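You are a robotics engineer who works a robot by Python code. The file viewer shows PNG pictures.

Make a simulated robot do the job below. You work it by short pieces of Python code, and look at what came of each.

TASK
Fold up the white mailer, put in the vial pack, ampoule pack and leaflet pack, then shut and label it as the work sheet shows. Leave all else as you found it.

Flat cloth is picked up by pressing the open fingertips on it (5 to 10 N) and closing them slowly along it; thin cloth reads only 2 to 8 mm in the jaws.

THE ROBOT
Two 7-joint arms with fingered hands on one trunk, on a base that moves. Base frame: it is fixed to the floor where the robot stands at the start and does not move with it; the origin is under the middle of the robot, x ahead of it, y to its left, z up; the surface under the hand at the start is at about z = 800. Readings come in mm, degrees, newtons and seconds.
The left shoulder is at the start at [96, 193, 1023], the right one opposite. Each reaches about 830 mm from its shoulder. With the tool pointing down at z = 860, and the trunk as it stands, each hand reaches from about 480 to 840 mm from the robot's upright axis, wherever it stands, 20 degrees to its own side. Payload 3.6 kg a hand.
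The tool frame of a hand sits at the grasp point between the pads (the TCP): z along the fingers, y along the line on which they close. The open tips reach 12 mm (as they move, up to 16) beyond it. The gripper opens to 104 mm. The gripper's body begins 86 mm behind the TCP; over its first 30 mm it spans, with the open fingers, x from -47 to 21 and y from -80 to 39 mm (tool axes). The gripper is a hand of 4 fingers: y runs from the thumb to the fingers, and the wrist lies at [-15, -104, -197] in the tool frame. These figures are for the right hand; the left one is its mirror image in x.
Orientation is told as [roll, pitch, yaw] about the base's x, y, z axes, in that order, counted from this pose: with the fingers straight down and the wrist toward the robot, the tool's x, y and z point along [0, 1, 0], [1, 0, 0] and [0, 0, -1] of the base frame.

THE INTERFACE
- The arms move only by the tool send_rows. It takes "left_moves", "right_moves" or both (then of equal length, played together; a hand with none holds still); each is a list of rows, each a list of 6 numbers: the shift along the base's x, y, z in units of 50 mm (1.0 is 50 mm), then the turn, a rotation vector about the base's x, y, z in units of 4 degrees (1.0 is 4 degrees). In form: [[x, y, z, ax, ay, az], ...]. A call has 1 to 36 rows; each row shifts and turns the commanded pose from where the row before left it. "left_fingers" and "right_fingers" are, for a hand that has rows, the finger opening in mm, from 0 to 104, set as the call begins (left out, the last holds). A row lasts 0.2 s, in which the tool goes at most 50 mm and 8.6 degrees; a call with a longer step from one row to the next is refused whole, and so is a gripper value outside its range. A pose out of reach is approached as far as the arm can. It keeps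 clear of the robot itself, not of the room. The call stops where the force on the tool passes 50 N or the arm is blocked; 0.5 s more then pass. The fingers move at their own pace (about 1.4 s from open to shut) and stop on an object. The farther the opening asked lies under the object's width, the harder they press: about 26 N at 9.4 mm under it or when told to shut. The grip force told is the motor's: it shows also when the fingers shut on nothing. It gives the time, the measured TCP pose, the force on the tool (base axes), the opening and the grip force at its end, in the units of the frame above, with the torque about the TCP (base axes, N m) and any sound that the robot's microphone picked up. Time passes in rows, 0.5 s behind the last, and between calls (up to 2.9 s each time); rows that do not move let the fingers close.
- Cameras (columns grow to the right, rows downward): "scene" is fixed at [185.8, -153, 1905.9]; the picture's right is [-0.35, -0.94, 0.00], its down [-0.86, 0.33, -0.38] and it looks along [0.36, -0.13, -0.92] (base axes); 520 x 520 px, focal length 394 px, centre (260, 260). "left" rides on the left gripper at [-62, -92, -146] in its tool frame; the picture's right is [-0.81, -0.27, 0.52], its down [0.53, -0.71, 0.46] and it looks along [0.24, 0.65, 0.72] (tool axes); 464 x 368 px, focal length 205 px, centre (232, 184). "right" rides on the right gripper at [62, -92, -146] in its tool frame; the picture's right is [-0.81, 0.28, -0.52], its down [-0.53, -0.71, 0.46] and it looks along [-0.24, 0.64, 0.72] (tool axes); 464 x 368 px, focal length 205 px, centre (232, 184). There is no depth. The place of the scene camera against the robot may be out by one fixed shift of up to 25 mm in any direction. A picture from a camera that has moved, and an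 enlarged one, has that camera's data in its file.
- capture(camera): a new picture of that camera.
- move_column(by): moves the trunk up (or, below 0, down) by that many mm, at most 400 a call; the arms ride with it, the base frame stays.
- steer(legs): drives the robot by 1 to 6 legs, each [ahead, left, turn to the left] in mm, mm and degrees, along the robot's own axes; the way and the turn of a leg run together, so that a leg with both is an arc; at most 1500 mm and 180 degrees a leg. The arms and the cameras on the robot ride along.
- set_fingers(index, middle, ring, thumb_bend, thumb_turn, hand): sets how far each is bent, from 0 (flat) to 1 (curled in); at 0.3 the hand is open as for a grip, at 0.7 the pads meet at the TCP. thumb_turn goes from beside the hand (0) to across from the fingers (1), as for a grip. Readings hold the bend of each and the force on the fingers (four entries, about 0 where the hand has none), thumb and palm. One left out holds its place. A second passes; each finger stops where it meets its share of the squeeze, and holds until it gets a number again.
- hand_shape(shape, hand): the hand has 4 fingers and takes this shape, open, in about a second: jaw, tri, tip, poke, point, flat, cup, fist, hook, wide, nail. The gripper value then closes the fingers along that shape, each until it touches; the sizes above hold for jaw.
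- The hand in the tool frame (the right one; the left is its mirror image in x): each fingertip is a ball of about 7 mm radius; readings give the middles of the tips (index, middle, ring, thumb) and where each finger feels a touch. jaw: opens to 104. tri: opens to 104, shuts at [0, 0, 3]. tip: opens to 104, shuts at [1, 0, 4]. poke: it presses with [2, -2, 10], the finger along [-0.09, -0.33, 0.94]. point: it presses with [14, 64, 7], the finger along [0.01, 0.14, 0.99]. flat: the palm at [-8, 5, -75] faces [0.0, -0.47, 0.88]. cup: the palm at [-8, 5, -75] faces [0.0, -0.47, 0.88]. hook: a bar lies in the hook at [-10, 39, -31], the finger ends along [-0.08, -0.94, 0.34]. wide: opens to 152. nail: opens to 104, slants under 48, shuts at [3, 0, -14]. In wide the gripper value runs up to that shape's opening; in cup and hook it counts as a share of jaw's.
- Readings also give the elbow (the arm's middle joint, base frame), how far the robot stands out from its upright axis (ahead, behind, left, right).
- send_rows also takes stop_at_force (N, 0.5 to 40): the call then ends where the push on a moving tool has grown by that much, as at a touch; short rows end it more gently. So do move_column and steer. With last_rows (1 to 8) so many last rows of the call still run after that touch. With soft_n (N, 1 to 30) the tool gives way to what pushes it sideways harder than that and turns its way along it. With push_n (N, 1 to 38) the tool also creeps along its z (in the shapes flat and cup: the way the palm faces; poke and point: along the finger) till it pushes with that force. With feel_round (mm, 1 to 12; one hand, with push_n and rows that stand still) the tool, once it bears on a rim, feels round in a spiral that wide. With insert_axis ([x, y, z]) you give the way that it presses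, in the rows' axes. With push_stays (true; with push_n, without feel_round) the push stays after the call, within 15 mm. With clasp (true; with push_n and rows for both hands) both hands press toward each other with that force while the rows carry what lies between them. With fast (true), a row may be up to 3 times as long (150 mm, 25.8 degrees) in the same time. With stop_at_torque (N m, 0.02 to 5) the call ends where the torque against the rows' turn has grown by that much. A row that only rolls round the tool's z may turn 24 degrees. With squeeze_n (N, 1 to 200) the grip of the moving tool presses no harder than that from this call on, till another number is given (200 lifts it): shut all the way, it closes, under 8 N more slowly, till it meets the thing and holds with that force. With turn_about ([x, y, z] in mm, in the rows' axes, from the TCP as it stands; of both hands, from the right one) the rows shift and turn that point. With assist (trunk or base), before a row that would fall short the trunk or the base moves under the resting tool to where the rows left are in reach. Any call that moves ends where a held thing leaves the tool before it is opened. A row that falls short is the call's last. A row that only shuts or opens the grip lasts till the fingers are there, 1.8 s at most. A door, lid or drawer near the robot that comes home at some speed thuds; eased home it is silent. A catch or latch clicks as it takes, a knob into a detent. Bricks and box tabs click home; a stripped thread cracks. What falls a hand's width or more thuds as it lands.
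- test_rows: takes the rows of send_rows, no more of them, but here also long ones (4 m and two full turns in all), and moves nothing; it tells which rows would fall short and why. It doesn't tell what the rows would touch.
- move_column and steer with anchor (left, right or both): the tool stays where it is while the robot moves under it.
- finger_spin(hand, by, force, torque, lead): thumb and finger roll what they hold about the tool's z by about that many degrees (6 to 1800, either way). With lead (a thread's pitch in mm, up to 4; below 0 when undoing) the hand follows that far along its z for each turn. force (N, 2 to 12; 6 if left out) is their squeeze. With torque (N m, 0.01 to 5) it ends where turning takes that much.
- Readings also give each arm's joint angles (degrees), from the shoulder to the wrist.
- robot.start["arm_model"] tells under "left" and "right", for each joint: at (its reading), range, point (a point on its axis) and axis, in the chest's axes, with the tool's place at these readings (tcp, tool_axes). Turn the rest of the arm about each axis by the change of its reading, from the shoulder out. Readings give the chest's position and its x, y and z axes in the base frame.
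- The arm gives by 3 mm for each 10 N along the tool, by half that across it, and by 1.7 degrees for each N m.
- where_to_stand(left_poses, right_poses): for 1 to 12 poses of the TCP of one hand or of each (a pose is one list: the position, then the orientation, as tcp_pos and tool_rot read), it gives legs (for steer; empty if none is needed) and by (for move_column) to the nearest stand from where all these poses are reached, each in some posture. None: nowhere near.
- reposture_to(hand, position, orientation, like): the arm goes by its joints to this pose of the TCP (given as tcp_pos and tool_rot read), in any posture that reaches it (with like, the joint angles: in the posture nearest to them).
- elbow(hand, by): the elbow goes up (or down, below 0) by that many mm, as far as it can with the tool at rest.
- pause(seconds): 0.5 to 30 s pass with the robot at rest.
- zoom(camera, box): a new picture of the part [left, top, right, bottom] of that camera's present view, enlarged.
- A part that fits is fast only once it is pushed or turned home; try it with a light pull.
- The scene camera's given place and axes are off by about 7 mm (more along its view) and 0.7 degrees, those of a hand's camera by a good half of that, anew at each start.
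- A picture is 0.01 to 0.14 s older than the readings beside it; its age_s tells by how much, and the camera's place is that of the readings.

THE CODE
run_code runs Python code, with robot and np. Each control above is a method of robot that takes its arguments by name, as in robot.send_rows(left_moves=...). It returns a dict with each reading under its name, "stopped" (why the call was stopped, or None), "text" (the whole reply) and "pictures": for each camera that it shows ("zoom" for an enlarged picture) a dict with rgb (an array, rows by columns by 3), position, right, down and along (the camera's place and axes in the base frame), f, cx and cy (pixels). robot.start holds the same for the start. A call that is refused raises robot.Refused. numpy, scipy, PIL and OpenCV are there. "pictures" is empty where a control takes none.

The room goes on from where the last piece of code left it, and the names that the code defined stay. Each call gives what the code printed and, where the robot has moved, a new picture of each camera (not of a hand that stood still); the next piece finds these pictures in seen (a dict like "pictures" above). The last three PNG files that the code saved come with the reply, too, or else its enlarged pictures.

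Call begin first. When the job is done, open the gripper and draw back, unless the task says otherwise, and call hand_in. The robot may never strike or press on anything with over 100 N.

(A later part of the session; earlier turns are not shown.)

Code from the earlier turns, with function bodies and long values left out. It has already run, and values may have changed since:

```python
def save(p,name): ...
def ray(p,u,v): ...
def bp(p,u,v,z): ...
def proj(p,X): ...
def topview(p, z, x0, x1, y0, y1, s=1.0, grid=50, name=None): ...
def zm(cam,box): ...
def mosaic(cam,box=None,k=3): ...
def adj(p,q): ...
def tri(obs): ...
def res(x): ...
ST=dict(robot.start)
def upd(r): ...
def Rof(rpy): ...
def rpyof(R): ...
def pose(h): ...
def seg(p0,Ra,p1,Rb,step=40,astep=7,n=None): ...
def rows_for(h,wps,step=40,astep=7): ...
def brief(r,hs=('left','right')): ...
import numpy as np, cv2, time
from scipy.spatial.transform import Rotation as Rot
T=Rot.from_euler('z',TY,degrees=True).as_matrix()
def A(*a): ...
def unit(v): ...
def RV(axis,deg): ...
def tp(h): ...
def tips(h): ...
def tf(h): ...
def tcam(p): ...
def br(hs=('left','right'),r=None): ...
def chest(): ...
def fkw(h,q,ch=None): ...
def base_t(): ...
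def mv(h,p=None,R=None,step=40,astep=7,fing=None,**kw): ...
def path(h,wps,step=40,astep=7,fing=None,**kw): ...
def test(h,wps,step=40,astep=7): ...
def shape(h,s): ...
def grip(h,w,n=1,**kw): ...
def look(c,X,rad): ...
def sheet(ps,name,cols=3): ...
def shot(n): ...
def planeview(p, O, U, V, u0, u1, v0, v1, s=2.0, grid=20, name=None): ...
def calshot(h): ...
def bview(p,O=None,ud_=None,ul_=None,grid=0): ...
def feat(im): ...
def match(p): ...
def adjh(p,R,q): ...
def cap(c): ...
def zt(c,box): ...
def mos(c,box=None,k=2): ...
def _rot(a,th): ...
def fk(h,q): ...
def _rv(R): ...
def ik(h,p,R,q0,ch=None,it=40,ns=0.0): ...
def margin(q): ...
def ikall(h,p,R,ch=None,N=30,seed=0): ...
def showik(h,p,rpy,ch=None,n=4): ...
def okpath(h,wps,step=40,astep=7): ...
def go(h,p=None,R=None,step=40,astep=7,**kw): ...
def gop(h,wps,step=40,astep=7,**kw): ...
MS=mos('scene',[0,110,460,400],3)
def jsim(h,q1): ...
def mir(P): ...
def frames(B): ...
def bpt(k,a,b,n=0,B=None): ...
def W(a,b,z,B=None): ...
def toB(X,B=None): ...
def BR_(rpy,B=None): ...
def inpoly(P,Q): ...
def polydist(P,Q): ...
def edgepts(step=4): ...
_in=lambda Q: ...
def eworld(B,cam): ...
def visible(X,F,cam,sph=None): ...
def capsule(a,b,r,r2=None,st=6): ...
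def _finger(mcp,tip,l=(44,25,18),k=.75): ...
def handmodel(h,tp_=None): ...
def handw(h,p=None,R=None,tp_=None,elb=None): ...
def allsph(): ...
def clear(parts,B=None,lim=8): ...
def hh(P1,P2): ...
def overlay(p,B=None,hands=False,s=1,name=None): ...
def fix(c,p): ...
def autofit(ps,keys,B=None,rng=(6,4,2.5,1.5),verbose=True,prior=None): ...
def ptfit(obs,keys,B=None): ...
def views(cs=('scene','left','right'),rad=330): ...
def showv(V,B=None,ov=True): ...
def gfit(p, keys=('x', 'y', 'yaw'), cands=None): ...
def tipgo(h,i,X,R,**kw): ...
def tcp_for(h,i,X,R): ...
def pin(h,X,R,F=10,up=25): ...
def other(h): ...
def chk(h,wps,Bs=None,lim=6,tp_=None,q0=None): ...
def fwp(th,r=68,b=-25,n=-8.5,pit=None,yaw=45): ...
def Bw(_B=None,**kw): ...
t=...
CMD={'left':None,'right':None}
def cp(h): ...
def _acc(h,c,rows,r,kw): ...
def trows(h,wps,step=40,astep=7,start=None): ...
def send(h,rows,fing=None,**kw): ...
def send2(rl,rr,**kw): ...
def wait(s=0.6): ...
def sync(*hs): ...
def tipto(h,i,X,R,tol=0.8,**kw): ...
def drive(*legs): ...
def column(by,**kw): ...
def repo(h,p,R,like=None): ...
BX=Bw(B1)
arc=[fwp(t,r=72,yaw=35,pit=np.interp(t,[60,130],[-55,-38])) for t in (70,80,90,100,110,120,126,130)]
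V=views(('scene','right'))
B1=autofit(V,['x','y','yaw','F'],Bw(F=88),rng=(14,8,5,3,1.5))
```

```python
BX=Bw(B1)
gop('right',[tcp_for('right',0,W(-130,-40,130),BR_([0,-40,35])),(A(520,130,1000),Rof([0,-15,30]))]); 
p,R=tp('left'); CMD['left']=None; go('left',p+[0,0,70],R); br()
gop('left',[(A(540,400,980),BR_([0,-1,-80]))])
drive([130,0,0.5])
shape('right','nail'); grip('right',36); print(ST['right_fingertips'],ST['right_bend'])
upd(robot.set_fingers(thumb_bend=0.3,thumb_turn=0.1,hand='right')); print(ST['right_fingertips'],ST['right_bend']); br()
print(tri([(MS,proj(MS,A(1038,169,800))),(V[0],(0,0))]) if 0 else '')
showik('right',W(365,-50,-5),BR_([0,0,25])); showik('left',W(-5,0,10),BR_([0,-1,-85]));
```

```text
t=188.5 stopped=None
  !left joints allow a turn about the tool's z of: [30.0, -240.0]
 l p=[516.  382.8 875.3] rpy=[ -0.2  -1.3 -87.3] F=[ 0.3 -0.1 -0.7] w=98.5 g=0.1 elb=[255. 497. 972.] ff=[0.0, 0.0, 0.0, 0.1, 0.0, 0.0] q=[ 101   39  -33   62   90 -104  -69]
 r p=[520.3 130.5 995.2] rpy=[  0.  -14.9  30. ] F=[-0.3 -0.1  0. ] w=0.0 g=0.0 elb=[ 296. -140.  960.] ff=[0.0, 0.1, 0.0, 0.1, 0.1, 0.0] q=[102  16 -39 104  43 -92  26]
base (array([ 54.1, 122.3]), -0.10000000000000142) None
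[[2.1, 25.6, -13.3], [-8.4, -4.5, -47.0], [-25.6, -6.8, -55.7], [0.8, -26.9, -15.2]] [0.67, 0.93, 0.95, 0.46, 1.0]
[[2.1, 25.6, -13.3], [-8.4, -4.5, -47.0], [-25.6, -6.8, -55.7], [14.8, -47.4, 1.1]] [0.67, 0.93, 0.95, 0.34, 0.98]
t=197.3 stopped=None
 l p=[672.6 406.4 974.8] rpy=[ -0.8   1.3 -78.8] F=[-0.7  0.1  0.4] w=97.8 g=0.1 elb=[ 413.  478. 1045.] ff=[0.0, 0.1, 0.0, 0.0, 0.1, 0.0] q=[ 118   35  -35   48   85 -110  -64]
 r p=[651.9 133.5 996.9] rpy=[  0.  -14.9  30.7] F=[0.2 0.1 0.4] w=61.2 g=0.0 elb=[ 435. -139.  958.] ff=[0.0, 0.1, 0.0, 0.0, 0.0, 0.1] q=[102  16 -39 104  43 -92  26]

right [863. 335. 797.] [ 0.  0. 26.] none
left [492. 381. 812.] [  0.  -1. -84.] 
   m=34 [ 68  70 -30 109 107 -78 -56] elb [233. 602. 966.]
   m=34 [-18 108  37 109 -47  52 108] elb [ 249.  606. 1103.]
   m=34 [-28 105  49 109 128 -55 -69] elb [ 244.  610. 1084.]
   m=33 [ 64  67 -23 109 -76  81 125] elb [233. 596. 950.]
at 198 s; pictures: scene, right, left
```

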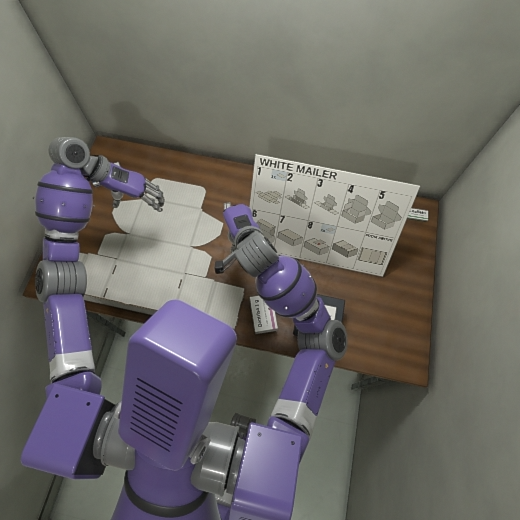

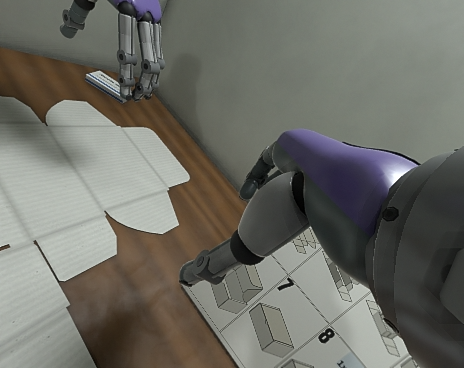

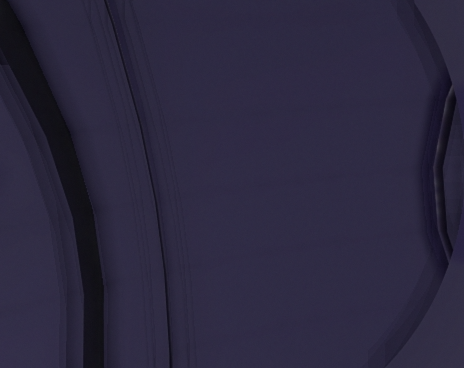

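```python
shape('right','jaw')
sync('left','right')
go('left',[690,420,960],[0,-5,-20])
go('right',[520,250,960],[0,-5,70])
drive([55,0,0]); sync('left','right')
shape('left','nail'); grip('left',36); print(ST['left_fingertips'],ST['left_bend'])
for k in range(2):
    upd(robot.set_fingers(thumb_bend=0.1,thumb_turn=0.0,hand='left')); print(ST['left_fingertips'],ST['left_bend'])
br(); print(chest())
showik('left',W(355,0,-5),BR_([0,0,-5])); showik('right',W(-5,0,10),BR_([0,-1,85]));
```

```text
base (array([108.6, 122.1]), 0.0) None
[[-1.3, 24.8, -14.2], [9.4, -3.9, -47.5], [24.6, -7.6, -54.7], [-1.3, -25.0, -15.6]] [0.67, 0.93, 0.95, 0.46, 1.0]
[[-1.3, 24.8, -14.2], [9.4, -3.9, -47.5], [24.6, -7.6, -54.7], [-14.2, -64.7, -2.0]] [0.67, 0.93, 0.95, 0.18, 0.97]
[[-1.3, 24.8, -14.2], [9.4, -3.9, -47.5], [24.6, -7.6, -54.7], [-54.2, -74.3, -18.7]] [0.67, 0.93, 0.95, 0.1, 0.63]
t=215.9 stopped=None
 l p=[741.6 421.2 960.8] rpy=[ -0.4  -4.9 -19.7] F=[0.  0.1 0.4] w=97.3 g=0.0 elb=[404. 540. 978.] ff=[0.1, 0.1, 0.0, 0.1, 0.0, 0.0] q=[ 98  48 -28  88  65 -86   1]
 r p=[574.3 250.8 959.7] rpy=[-0.1 -5.2 69.8] F=[-0.7  0.1  0.2] w=98.6 g=0.0 elb=[496. -91. 968.] ff=[0.0, 0.0, 0.0, 0.1, 0.0, 0.1] q=[106   8 -50 105  67 -88  12]
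(array([ 181. ,  120.8, 1066.9]), array([[ 0.8,  0. ,  0.6],
       [-0. ,  1. , -0. ],
       [-0.6,  0. ,  0.8]]))
left [852. 385. 797.] [ 0.  0. -4.] 
   m=51 [109  34 -66  53  62 -57  15] elb [465. 463. 989.]
   m=48 [ 99  27 -39  53  44 -66   7] elb [465. 439. 950.]
   m=43 [ 125   35 -104   53   86  -43   20] elb [ 470.  467. 1047.]
   m=33 [ 93  11   1  53  13 -75 -11] elb [472. 371. 916.]
right [492. 381. 812.] [ 0. -1. 86.] 
   m=18 [121  -5 -94  92  76 -49  15] elb [ 505.  -17. 1030.]
   m=14 [ 95  -9 -70  92  57 -75   2] elb [465.   1. 911.]
   m=2 [  78  -17  -54   92 -140   90  169] elb [409.  43. 855.]
   m=1 [ 107   -5  -81   92 -114   63 -171] elb [491. -14. 964.]
at 216 s; pictures: scene, right, left
```

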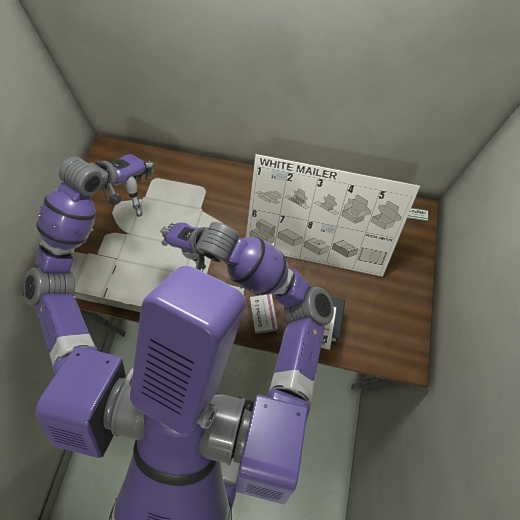

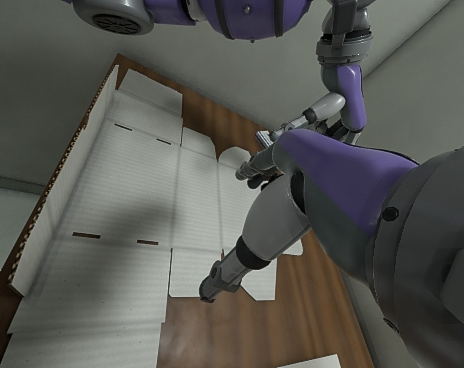

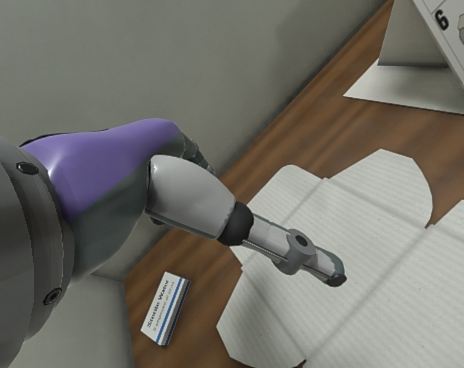

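```python
for k in range(2):
    upd(robot.set_fingers(thumb_bend=0.25,thumb_turn=0.1,hand='left')); print(ST['left_fingertips'],ST['left_bend'])
go('left',[760,450,960],[0,-5,-10])
go('right',W(-5,-30,110),BR_([0,-1,80])); sync('right')
print(clear(handw('right',W(-5,-30,11),BR_([0,-1,80])),lim=15))
pin('right',W(-5,-30,0),BR_([0,-1,80]),F=20)
def lwp(th,r=286,b=45,n=-8.5,pit=None):
    B=Bw(B=th); pit=-th*0.4 if pit is None else pit
    return tcp_for('left',0,bpt('B',69.5+r,b,n,B),BR_([0,pit,0])),B
arc=[lwp(t) for t in range(5,91,10)]
chk('left',[tcp_for('left',0,W(388,45,6),BR_([0,0,0]))]+[a[0] for a in arc],[BX]+[a[1] for a in arc],lim=12)
print(clear(handw('right'),Bw(B=90),20))
```

```text
[[-1.3, 24.8, -14.2], [9.4, -3.9, -47.5], [24.6, -7.6, -54.7], [-97.0, -48.0, -50.3]] [0.67, 0.93, 0.95, 0.33, 0.26]
[[-1.3, 24.8, -14.2], [9.4, -3.9, -47.5], [24.6, -7.6, -54.7], [-104.8, -39.0, -68.8]] [0.67, 0.93, 0.95, 0.33, 0.1]
{'index-base': 1.0, 'index-table': 4.4, 'middle-base': 0.7, 'middle-table': 4.1, 'ring-base': 2.5, 'ring-table': 5.9, 'thumb-base': -0.1, 'thumb-R': 14.1, 'thumb-table': 3.3}
t=226.5 stopped=None
  !right joints allow a turn about the tool's z of: [90.0, -80.0]
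 r p=[494.9 350.7 812.5] rpy=[-0.2 -1.6 80.4] F=[-0.2 -6.1 21.6] w=96.0 g=0.0 elb=[492. -44. 953.] ff=[0.0, 12.7, 0.0, 0.1, 9.5, 0.0] q=[105   0 -80 100  60 -65  16]
[[  2.2  28.7   8.7]
 [ 18.9  27.1   8.4]
 [ 35.3  23.3  10.3]
 [-13.3 -89.3   7.1]]
0 err0 [101  28 -38  45  44 -63   5] elb [467. 442. 962.] {'index-tuck': 8.2, 'index-table': 1.4} (27, 'fore', 'palm')
1 err0 [ 94  36 -37  65  43 -67  13] elb [435. 480. 938.] {'index-tuck': -4.2, 'index-table': 11.9, 'middle-tuck': 0.4, 'ring-tuck': 3.4, 'fore-F': -7.5, 'fore-FL': -5.7} (40, 'fore', 'palm')
2 err0 [ 94  39 -36  73  43 -70  16] elb [426. 496. 946.] {'index-tuck': -2.4, 'middle-tuck': -0.4, 'ring-tuck': 3.4, 'fore-F': 0.7, 'fore-FL': 1.9} (57, 'fore', 'palm')
3 err0 [ 94  43 -34  82  44 -73  20] elb [415. 513. 953.] {'index-tuck': -0.4, 'middle-tuck': -1.3, 'ring-tuck': 3.2, 'fore-FL': 11.6} (77, 'fore', 'palm')
4 err0 [ 94  47 -32  92  45 -76  24] elb [400. 532. 961.] {'index-tuck': 0.5, 'middle-tuck': -2.5, 'ring-tuck': 2.7} (96, 'fore', 'palm')
5 err0 [ 93  52 -29 101  46 -78  28] elb [381. 551. 969.] {'index-tuck': 0.5, 'middle-tuck': -3.8, 'ring-tuck': 2.0} (117, 'fore', 'palm')
6 err0 [ 90  58 -25 111  49 -79  32] elb [357. 571. 978.] {'index-tuck': 0.5, 'middle-tuck': -5.2, 'ring-tuck': 1.1} (118, 'cam', 'wrist')
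7 err0 [ 86  65 -20 121  52 -79  38] elb [323. 592. 991.] {'index-tuck': 0.5, 'middle-tuck': -6.8, 'ring-tuck': -0.0} (110, 'thumb', 'wrist')
8 err0 [ 77  77 -10 131  55 -73  45] elb [ 271.  615. 1017.] {'index-tuck': 0.5, 'middle-tuck': -8.6, 'ring-tuck': -1.3} (85, 'thumb', 'wrist')
9 err0 [ 56  68  20 141  55 -83  41] elb [263. 605. 965.] {'index-tuck': 0.5, 'middle-tuck': -8.5, 'ring-tuck': -2.8} (69, 'thumb', 'fore')
{'index-base': 0.7, 'index-table': 4.1, 'middle-base': 0.4, 'middle-table': 3.8, 'ring-base': 2.3, 'ring-table': 5.7, 'thumb-base': -1.4, 'thumb-R': 12.5, 'thumb-table': 2.0, 'fore-WR': 18.1}
at 227 s; pictures: scene, right, left
```

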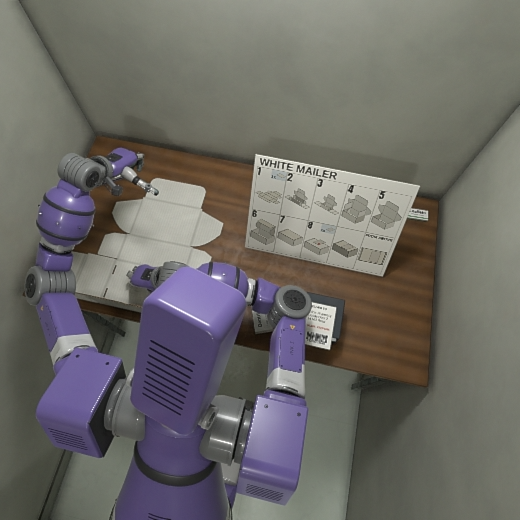

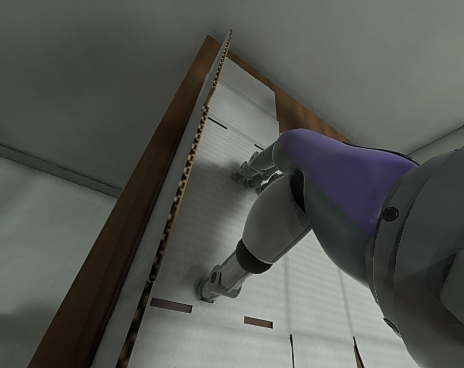

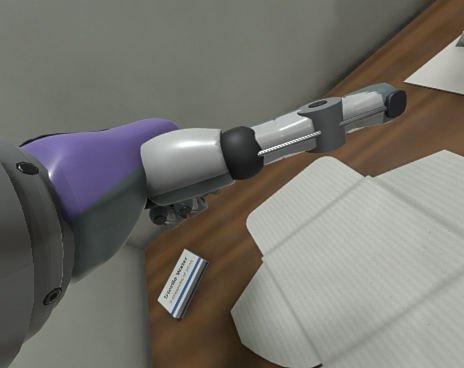

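```python
for k in range(2):
    upd(robot.set_fingers(middle=0.0,ring=0.0,hand='left')); print(ST['left_fingertips'],ST['left_bend'])
sync('left')
RN=BR_([0,0,0])
tipto('left',0,W(390,45,70),RN); br('left')
upd(robot.elbow(hand='left',by=40)); sync('left'); br('left')
tipto('left',0,W(390,45,18),RN); br('left'); print(clear(handw('left'),lim=30),hh(handw('left'),handw('right')))
sheet([look('left',W(375,45,5),50),look('scene',W(375,45,5),70)],'a.png')
```

```text
[[-1.3, 24.8, -14.2], [10.6, 31.0, -6.6], [27.5, 26.2, -14.5], [-104.8, -39.0, -68.8]] [0.67, 0.57, 0.62, 0.34, 0.1]
[[-1.3, 24.8, -14.2], [10.5, 80.2, -7.3], [29.4, 73.2, -12.3], [-104.8, -39.0, -68.8]] [0.67, 0.18, 0.21, 0.34, 0.11]
t=237.6 stopped=None
  !left joints allow a turn about the tool's z of: [20.0, -60.0]
 l p=[862.  433.1 858.6] rpy=[ 0.2 -0.5  0.6] F=[ 0.8  0.1 -0.4] w=118.5 g=0.2 elb=[474. 445. 988.] ff=[0.1, 0.0, 0.0, 0.0, 0.0, 0.0] q=[107  28 -38  47  43 -70   5]
t=240.0 stopped=None
 l p=[862.1 432.9 858.4] rpy=[ 0.2 -0.5  0.6] F=[-0.1 -0.1  1.1] w=118.5 g=0.1 elb=[ 473.  467. 1025.] ff=[0.0, 0.0, 0.0, 0.0, 0.0, 0.1] q=[116  34 -66  47  64 -61  12]
t=243.4 stopped=None
  !left joints allow a turn about the tool's z of: [20.0, -50.0]
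 l p=[862.7 429.9 805.3] rpy=[-0.3 -0.1  0.7] F=[-1.  -0.2 -0.2] w=118.5 g=0.1 elb=[ 470.  467. 1003.] ff=[0.0, 0.0, 0.0, 0.0, 0.0, 0.1] q=[112  34 -69  46  66 -55  13]
{'index-tuck': 17.0, 'index-table': 12.5, 'middle-table': 18.4, 'ring-table': 22.3} (69, 'fore', 'palm')
at 246 s; pictures: scene, left, a.png
```

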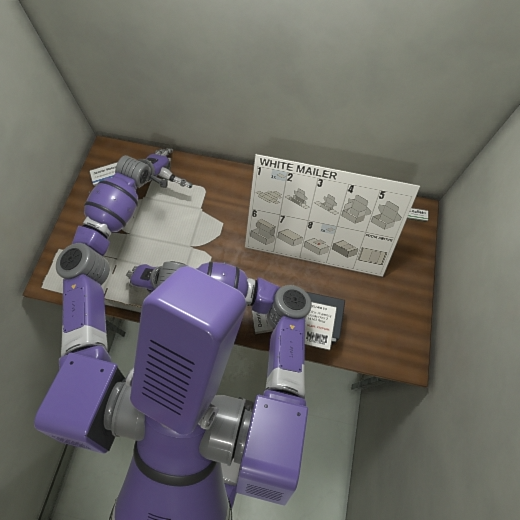

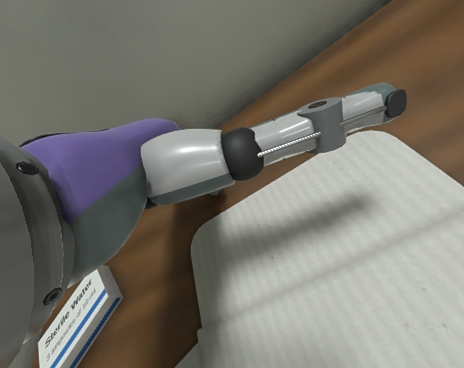

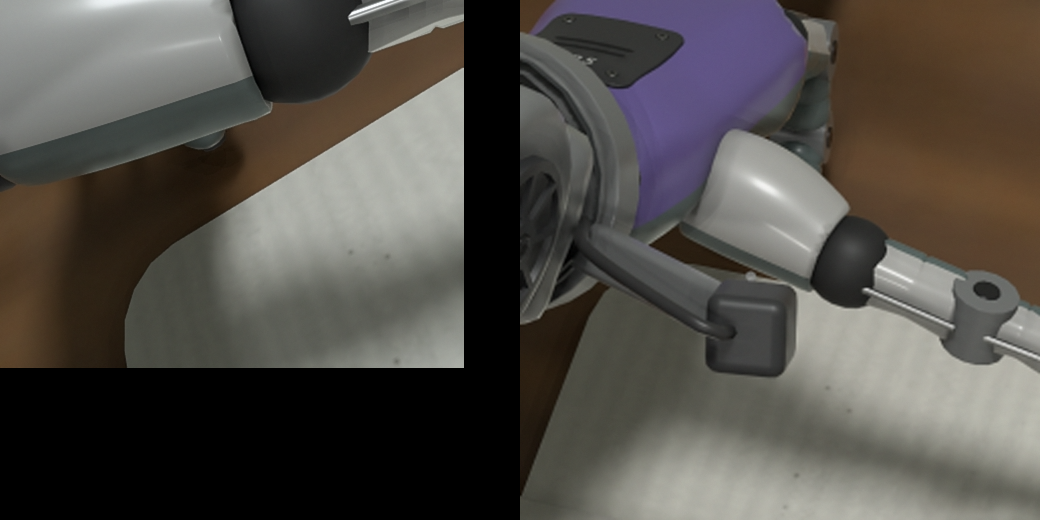

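```python
print(ST['left_fingertips'],ST['left_bend'])
r=go('left',*tcp_for('left',0,W(390,45,-2),RN),step=1.5,stop_at_force=2.5); print(toB(tips('left')),tf('left'),ST['left_finger forces'])
for k in range(7):
    r=send('left',trows('left',[(cp('left')[0]+[-4,0,0],None,3)]),push_n=3)
    print(k,toB(tips('left')[0]),tf('left').round(1),ST['left_finger forces'][:3],ST['left_fingertips'][0])
    if tf('left')[0]>9: break
sheet([look('left',W(375,45,5),50),look('right',W(375,45,5),70)],'a.png')
```

```text
[[-1.3, 24.8, -14.2], [10.9, 106.2, -20.0], [32.0, 96.5, -24.0], [-104.8, -39.0, -68.8]] [0.67, 0.0, 0.0, 0.34, 0.11]
[[388.9  41.8   4.8]
 [470.3  54.   10.7]
 [460.6  75.2  14.6]
 [325.  -61.4  59.9]] [-0.3  1.   1.1] [1.1, 0.0, 0.0, 0.0, 0.0, 0.0]
0 [385.8  40.5   4.2] [ 0.6 -0.3  3.8] [3.5, 0.0, 0.0] [-1.9, 25.6, -13.3]
1 [381.8  40.7   5.1] [ 2.  -0.3  2.7] [2.9, 0.0, 0.0] [-1.9, 25.6, -13.3]
2 [377.1  41.    3.6] [0.6 0.  3.8] [4.2, 0.0, 0.0] [-1.9, 25.6, -13.3]
3 [376.9  42.6   5.9] [3.1 0.2 4.4] [5.3, 0.1, 0.0] [-1.0, 27.4, -14.9]
4 [375.7  42.    4.6] [ 5.1 -1.9  3.5] [6.9, 0.0, 0.0] [-0.9, 30.4, -12.1]
5 [375.2  41.7   7.1] [8. 1. 4.] [9.4, 0.0, 0.1] [-0.8, 32.2, -13.2]
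6 [375.   41.8   5.8] [9.7 0.3 4.7] [11.4, 0.0, 0.1] [-1.3, 35.2, -12.4]
at 262 s; pictures: scene, left, a.png
```

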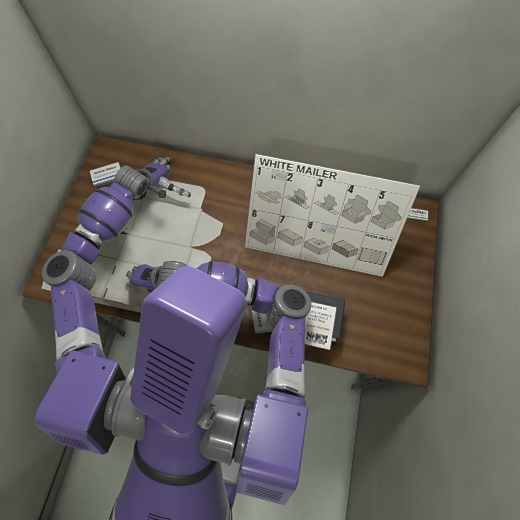

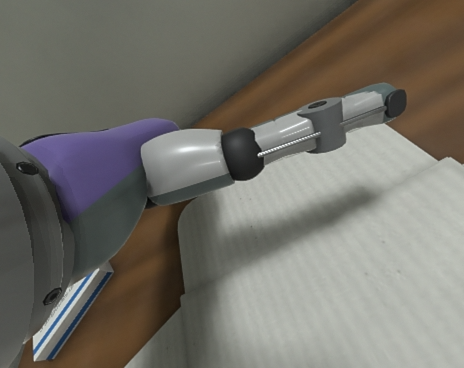

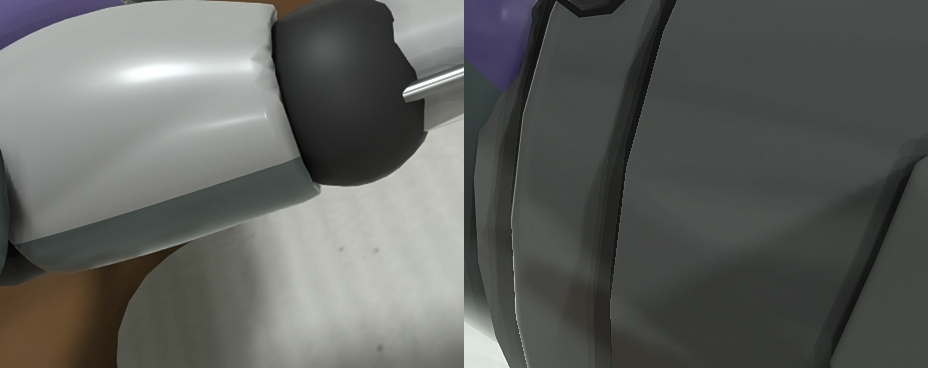

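```python
p,R=cp('left')
for dz in (3,6,10,16):
    go('left',p+[0,0,dz],R,step=1.5); print(toB(tips('left')[0]),tf('left').round(1),ST['left_finger forces'][:3],ST['left_fingertips'][0])
br()
V=[mos('scene',[110,150,240,280],4),mos('left',[120,100,464,368],2)]; showv(V)
```

```text
[373.1  42.6   7.4] [ 9.3 -0.2  0. ] [9.6, 0.1, 0.0] [-1.3, 35.2, -12.4]
[373.8  43.4   8.8] [7.8 0.5 0. ] [8.8, 0.0, 0.0] [0.1, 35.4, -11.8]
[373.4  43.6  12.2] [ 8.3  0.5 -0.8] [8.7, 0.0, 0.0] [0.1, 35.4, -11.8]
[372.6  42.5  19.1] [ 6.8  0.4 -0.2] [7.9, 0.0, 0.1] [-1.2, 34.2, -12.3]
t=270.4 stopped=None
  !left joints allow a turn about the tool's z of: [40.0, -70.0]
 l p=[834.8 428.4 809.1] rpy=[-0.4 -0.1  0.7] F=[ 6.8  0.4 -0.2] w=125.0 g=3.8 elb=[448. 497. 998.] ff=[7.9, 0.0, 0.1, 0.0, 0.1, 0.0] q=[109  41 -68  59  63 -58  20]
 r p=[493.7 351.6 811.9] rpy=[-0.1 -1.8 81.4] F=[-1.7 -4.1 19.5] w=95.1 g=0.1 elb=[494. -46. 954.] ff=[0.0, 13.0, 0.1, 0.0, 6.6, 0.1] q=[105   0 -80 100  61 -65  15]
at 276 s; pictures: scene, left, v0.png, v1.png
```

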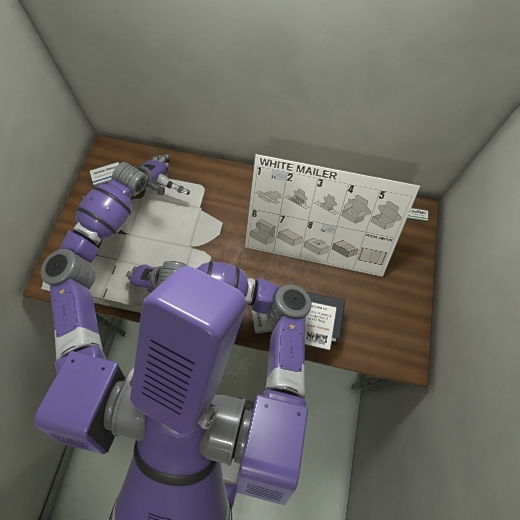

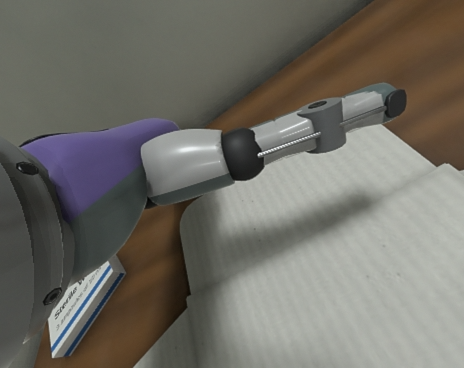

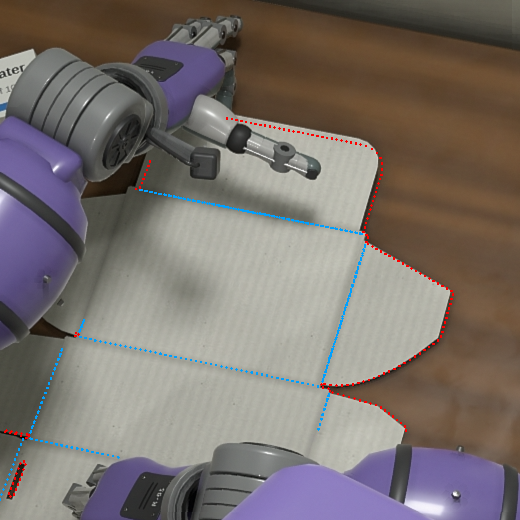

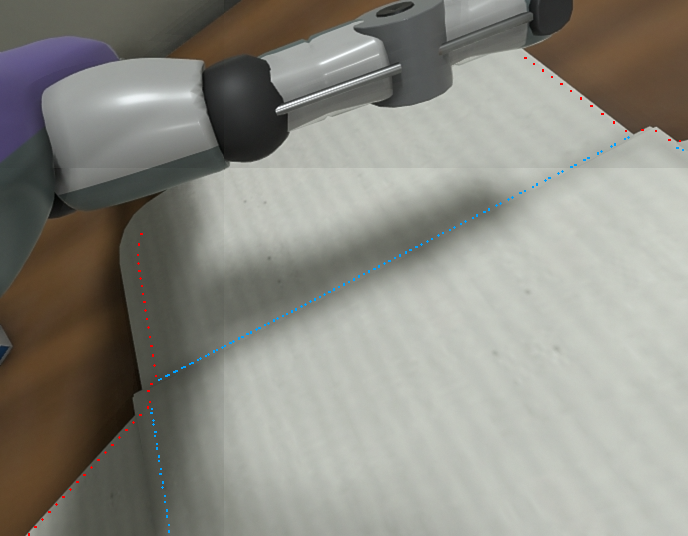

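```python
def arcstep(h,dth,Ft,rot=0.0,gain=0.7,maxdr=4):
    p,R=cp(h); t=toB(tips(h)[0]); H=W(69.5,t[1],0); X=tips(h)[0]; ax=-(W(0,1,0)-W(0,0,0))
    u=unit(X-H); f=ST[h+'_finger forces'][0]; dr=np.clip((f-Ft)*gain,-maxdr,maxdr)
    X2=H+RV(ax,dth)@(X-H+u*dr); Q=RV(ax,rot) if rot else np.eye(3)
    go(h,X2+Q@(p-X),Q@R,step=5)
    t=toB(tips(h)[0]); th=np.degrees(np.arctan2(t[2],t[0]-69.5))
    print('th %.1f r %.1f'%(th,np.hypot(t[2],t[0]-69.5)),tf(h).round(1),ST[h+'_finger forces'][:3],ST[h+'_fingertips'][0])
    return th
for k in range(7):
    th=arcstep('left',3,6)
    if ST['left_finger forces'][0]<0.4: break
br()
V=[mos('scene',[90,130,260,300],3),mos('left',[120,60,464,368],2)]; showv(V,Bw(B=th-8,lid=10,tuck=5))
```

```text
th 6.4 r 303.4 [ 7.2  2.2 -0.2] [7.5, 0.1, 0.0] [0.8, 34.2, -12.0]
th 9.3 r 304.2 [5.7 2.1 1.2] [6.7, 0.0, 0.0] [-0.8, 32.9, -12.1]
th 12.0 r 302.7 [6.7 1.5 0.8] [6.1, 0.1, 0.1] [-1.4, 32.2, -11.4]
th 15.5 r 304.8 [7.2 0.8 1.2] [6.8, 0.1, 0.0] [-1.4, 32.2, -11.4]
th 19.2 r 305.8 [5.  0.1 1.3] [4.7, 0.0, 0.0] [-0.9, 31.0, -13.4]
th 22.1 r 302.8 [5.2 1.3 2.3] [5.6, 0.0, 0.1] [-0.9, 31.0, -13.4]
th 24.6 r 302.0 [3.9 0.9 1.4] [4.9, 0.0, 0.1] [-0.5, 30.2, -12.6]
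t=290.3 stopped=None
  !left joints allow a turn about the tool's z of: [50.0, -90.0]
 l p=[810.3 427.3 915.4] rpy=[-0.5  0.1  0.8] F=[3.9 0.9 1.4] w=122.0 g=2.4 elb=[ 435.  520. 1042.] ff=[4.9, 0.0, 0.1, 0.0, 0.0, 0.0] q=[119  46 -67  70  66 -71  23]
 r p=[493.  351.8 812. ] rpy=[-0.1 -1.8 80.7] F=[-3.3 -2.2 19.6] w=94.6 g=0.1 elb=[493. -47. 951.] ff=[0.0, 10.9, 0.0, 0.0, 8.7, 0.0] q=[105   0 -80 100  61 -65  16]
at 294 s; pictures: scene, left, v0.png, v1.png
```

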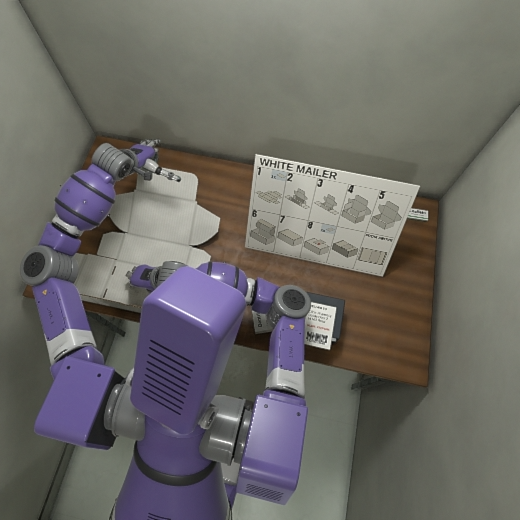

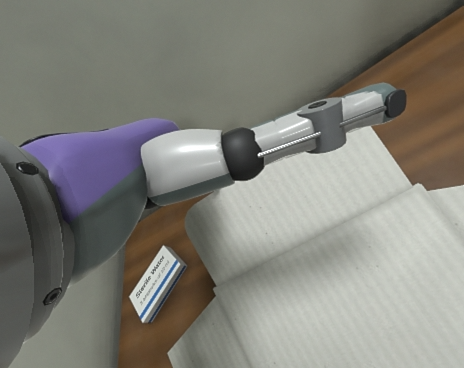

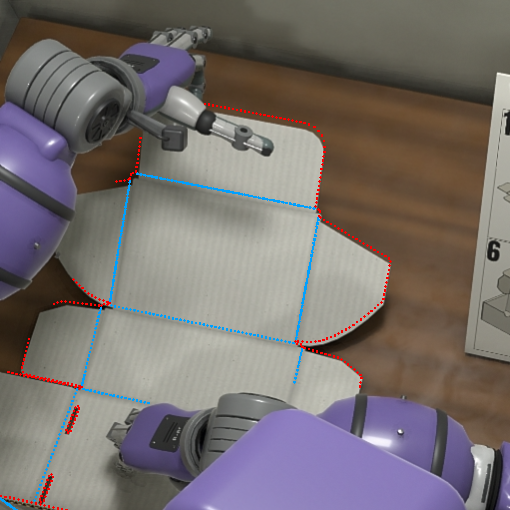

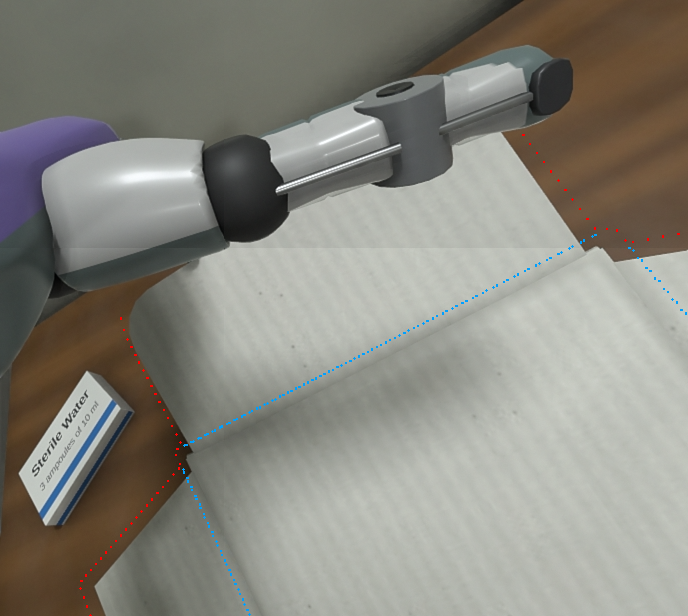

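```python
B1=autofit(V,['B','lid','tuck'],Bw(B=15,lid=10,tuck=7),rng=(8,5,3,1.5))
for k in range(14):
    th=arcstep('left',3,4.2,rot=2.0)
    if ST['left_finger forces'][0]<0.4 or th>66: break
br()
V=[mos('scene',[70,110,260,300],3),mos('left',[120,60,464,368],2)]
B1=autofit(V,['B','lid','tuck'],Bw(B=th-13,lid=15,tuck=8),rng=(12,8,5,3,1.5)); showv(V,B1)
```

```text
fit {'B': 5.5, 'lid': 25.3, 'tuck': 5.7} n 304 med 0.45
th 28.8 r 296.8 [ 0.   0.5 -0.3] [0.0, 0.0, 0.0] [-2.7, 25.2, -14.4]
t=297.5 stopped=None
  !left joints allow a turn about the tool's z of: [60.0, -90.0]
 l p=[801.3 426.9 930. ] rpy=[-0.4 -1.7  0.9] F=[ 0.   0.5 -0.3] w=118.8 g=0.0 elb=[ 425.  528. 1041.] ff=[0.0, 0.0, 0.0, 0.1, 0.0, 0.0] q=[119  48 -66  74  65 -72  25]
 r p=[494.2 353.  810.5] rpy=[-0.2 -1.9 80.7] F=[-2.5 -0.8 19.8] w=95.4 g=0.0 elb=[493. -47. 951.] ff=[0.0, 10.5, 0.0, 0.0, 8.8, 0.1] q=[105   0 -80 100  61 -65  16]
fit {'B': -1.4, 'lid': 42.3, 'tuck': 21.2} n 212 med 0.51
at 303 s; pictures: scene, left, v0.png, v1.png
```

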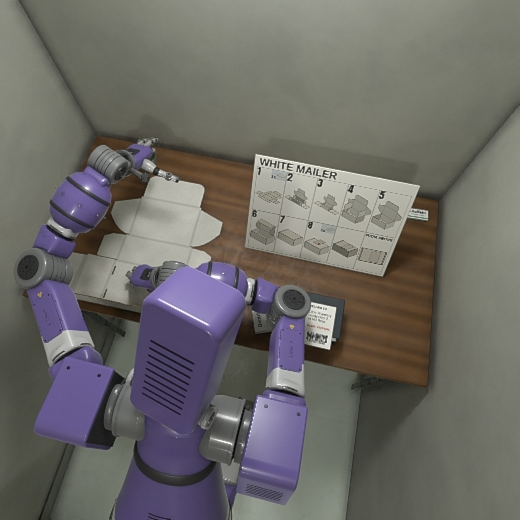

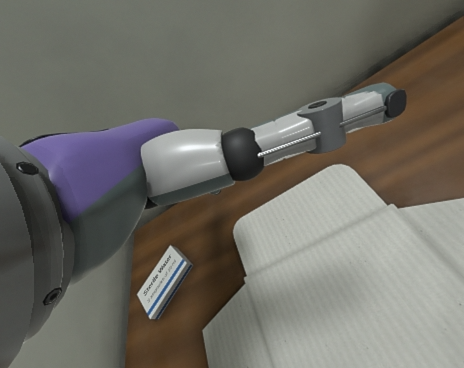

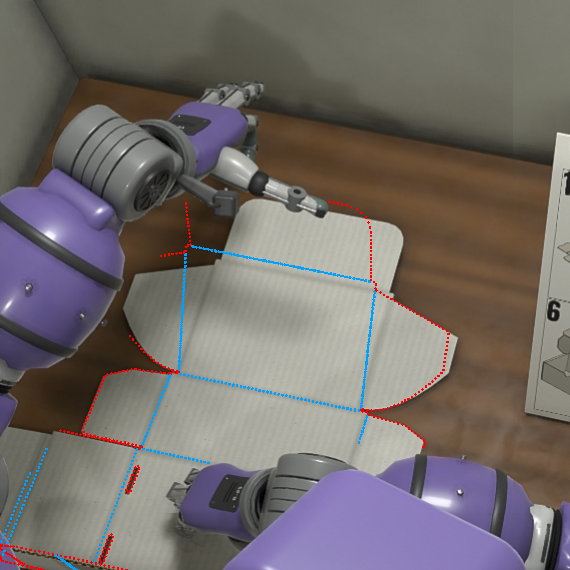

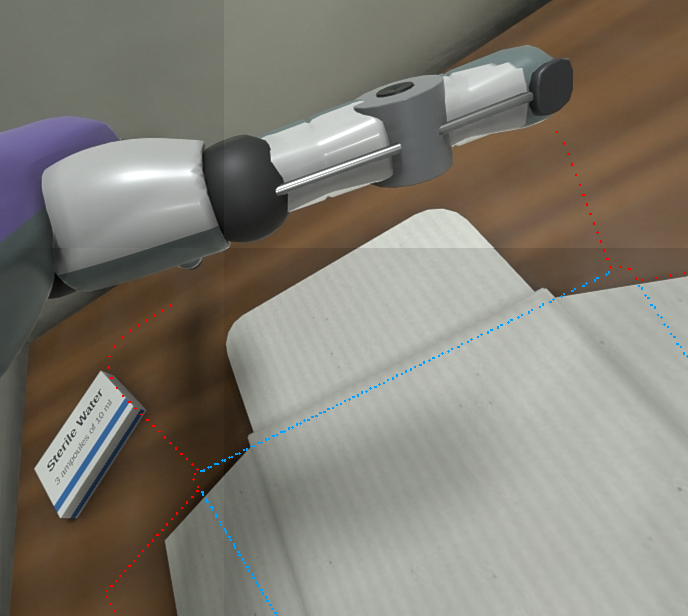

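```python
for l0 in (2,5,8):
    B1=autofit(V,['B','lid','tuck'],Bw(B=0,lid=l0,tuck=0),rng=(10,6,3,1.5))
print(bpt('tuck',373,0,0,B1)); showv(V,B1)
```

```text
fit {'B': -1.1, 'lid': 4.1, 'tuck': 1.2} n 378 med 0.48
fit {'B': -1.1, 'lid': 4.1, 'tuck': 1.2} n 385 med 0.48
fit {'B': -1.0, 'lid': 4.0, 'tuck': 1.3} n 384 med 0.46
[869.5 385.3 813.7]
at 303 s; pictures: v0.png, v1.png
```

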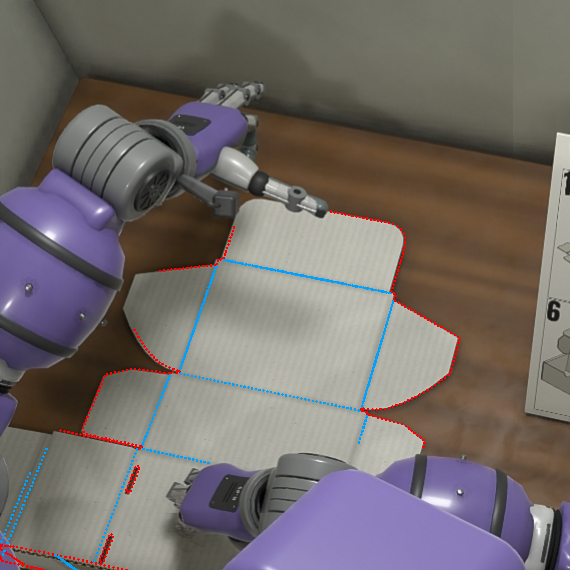

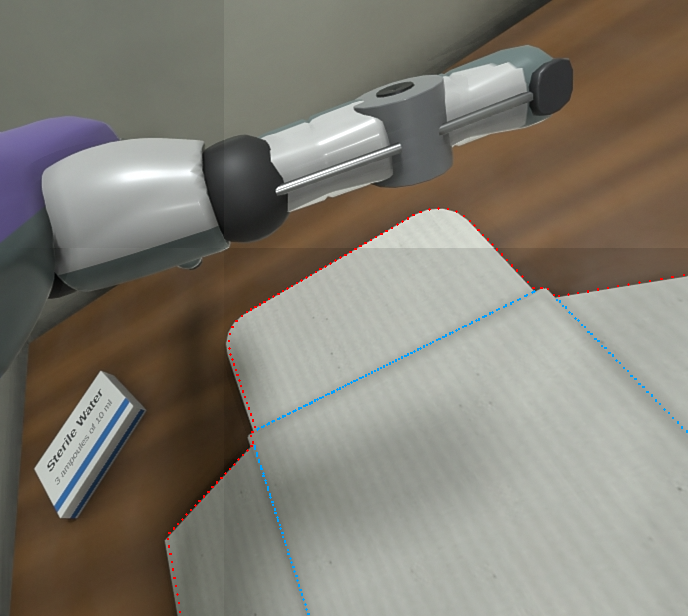

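```python
BX=Bw(B=0,lid=3.3,tuck=1.2)
sync('left')
tipto('left',0,W(392,40,60),RN); tipto('left',0,W(392,40,14),RN)
r=go('left',*tcp_for('left',0,W(392,40,0),RN),step=1.5,stop_at_force=2.5); print(toB(tips('left')[0]))
p,R=cp('left'); go('left',p+[0,0,1.0],R); p,R=cp('left')
for k in range(1,5):
    go('left',p+[-7.5*k,0,0],R,step=2.5); print(toB(tips('left')[0]),tf('left').round(1),ST['left_finger forces'][:3])
    if ST['left_finger forces'][0]>4: break
sheet([look('left',W(370,40,10),50),look('scene',W(330,0,10),120)],'a.png')
```

```text
[390.3  39.6   4.1]
[381.6  39.9   7. ] [-0.5  0.8 -0.2] [0.0, 0.1, 0.0]
[374.9  39.8   5.9] [ 0.1 -0.2  0.3] [0.2, 0.0, 0.0]
[367.6  38.7   5.8] [0.2 0.2 0.1] [0.5, 0.0, 0.1]
[360.5  40.3   8.2] [0.4 0.5 0.4] [0.1, 0.0, 0.1]
at 326 s; pictures: scene, left, a.png
```

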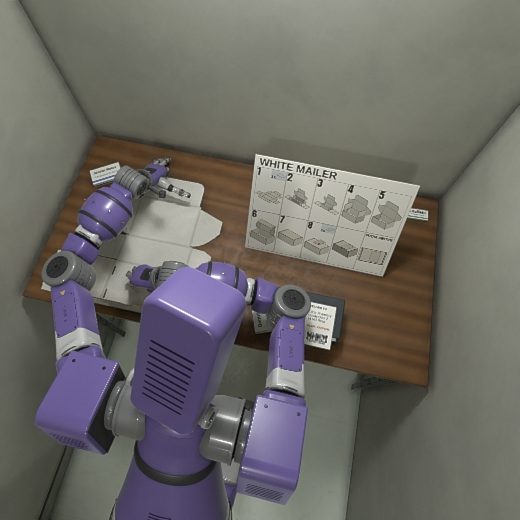

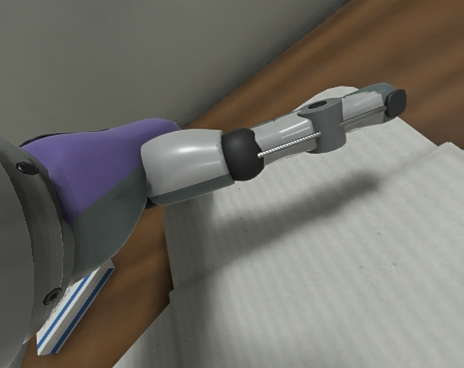

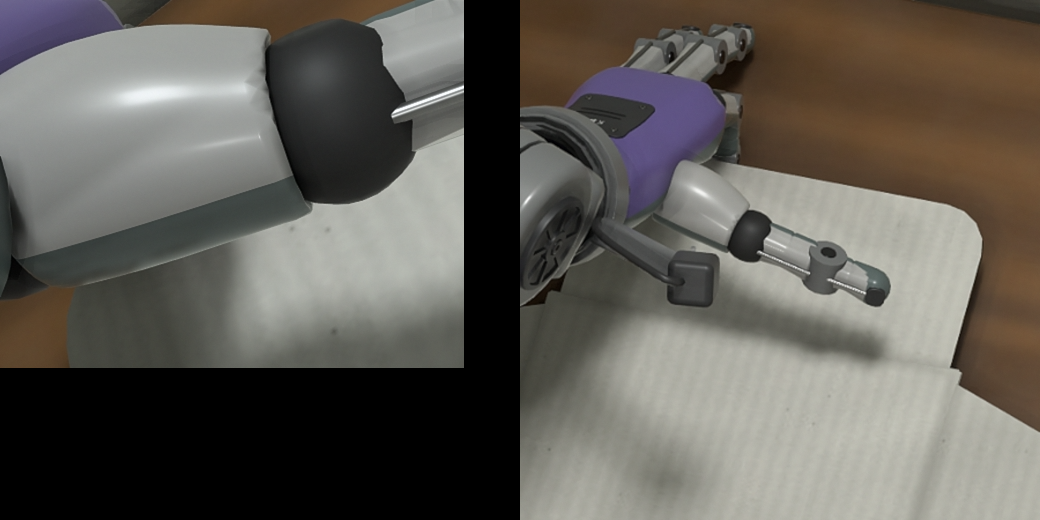

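```python
def lidwp(B_,lid,tuck,ov,pit=0,b=40):
    B=Bw(B=B_,lid=lid,tuck=tuck); return tcp_for('left',0,bpt('tuck',373-ov,b,-8.5,B),BR_([0,pit,0])),B
seq=[lidwp(3,7,2,13),lidwp(6,10,3,14),lidwp(10,14,4,16),lidwp(15,18,5,18),lidwp(21,21,6,21)]
for w,B in seq:
    go('left',*w,step=8); print(toB(tips('left')[0]),tf('left').round(1),ST['left_finger forces'][:3],clear(handw('left'),B,3))
V=[mos('scene',[70,110,260,300],3),mos('left',[120,60,464,368],2)]
B1=autofit(V,['B','lid','tuck'],seq[-1][1],rng=(12,8,5,3,1.5)); showv(V,B1)
```

```text
[356.9  39.2  35.6] [-0.2  0.2 -0.9] [0.3, 0.0, 0.0] {'index-tuck': -1.7}
[352.3  39.2  61. ] [ 0.5  0.1 -0.9] [0.5, 0.0, 0.0] {'index-tuck': -0.6}
[341.2  40.9  94. ] [ 0.5 -0.   0.2] [0.7, 0.0, 0.0] {'index-tuck': -0.2}
[323.1  41.7 127.5] [ 1.  -0.8  0. ] [0.9, 0.1, 0.0] {'index-tuck': 1.3}
[298.4  41.2 159.9] [ 0.2 -1.2 -1.1] [0.9, 0.0, 0.1] {'index-tuck': 0.8}
fit {'B': 18.3, 'lid': 27.1, 'tuck': 2.1} n 348 med 0.52
at 343 s; pictures: scene, left, v0.png, v1.png
```

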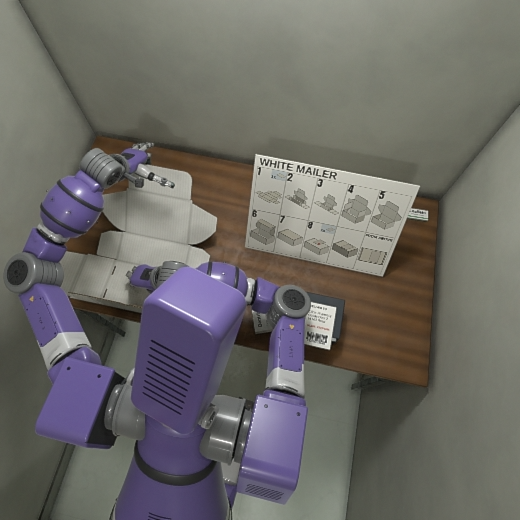

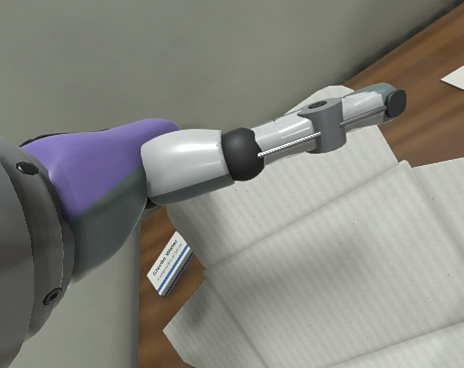

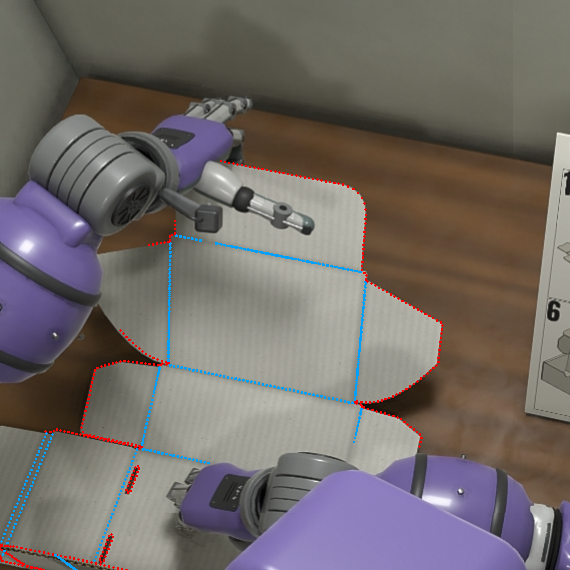

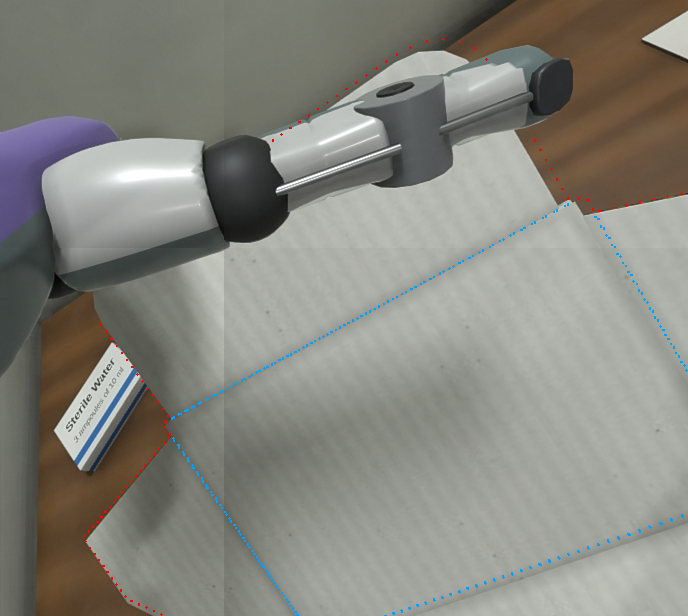

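```python
seq=[lidwp(18,26,5,34),lidwp(23,26,5,31),lidwp(28,26,5,28),lidwp(34,26,5,25)]
for w,B in seq:
    go('left',*w,step=6); print(toB(tips('left')[0]),tf('left').round(1),ST['left_finger forces'][:3],clear(handw('left'),B,3))
V=[mos('scene',[70,110,260,300],3),mos('left',[120,60,464,368],2)]
B1=autofit(V,['B','lid','tuck'],seq[-1][1],rng=(14,10,6,3,1.5)); showv(V,B1); br()
```

```text
[286.5  39.6 151.9] [ 1.3 -0.9 -0.9] [1.0, 0.0, 0.0] {'index-tuck': -1.8}
[275.   38.  171.8] [-0.4  0.4 -0.8] [0.9, 0.0, 0.1] {'index-tuck': -0.1}
[260.1  38.6 192.1] [ 1.2  1.1 -1.2] [0.8, 0.0, 0.0] {'index-tuck': -0.9}
[240.6  37.8 213.5] [ 1.2  0.1 -1.8] [0.9, 0.0, 0.1] {'index-tuck': -0.5}
fit {'B': 37.7, 'lid': 22.3, 'tuck': 4.1} n 405 med 0.45
t=352.1 stopped=None
  !left joints allow a turn about the tool's z of: [90.0, -120.0]
 l p=[ 711.2  423.3 1003.2] rpy=[-0.  -0.3  0.8] F=[ 1.2  0.1 -1.8] w=119.2 g=0.5 elb=[ 384.  567. 1062.] ff=[0.9, 0.0, 0.1, 0.0, 0.0, 0.1] q=[126  59 -63  94  71 -86  33]
 r p=[494.8 352.9 810.5] rpy=[-0.3 -1.6 80.7] F=[-1.1 -2.2 20. ] w=94.6 g=0.0 elb=[492. -40. 950.] ff=[0.1, 10.5, 0.1, 0.1, 9.4, 0.0] q=[106   0 -79 100  61 -66  16]
at 358 s; pictures: scene, left, v0.png, v1.png
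```

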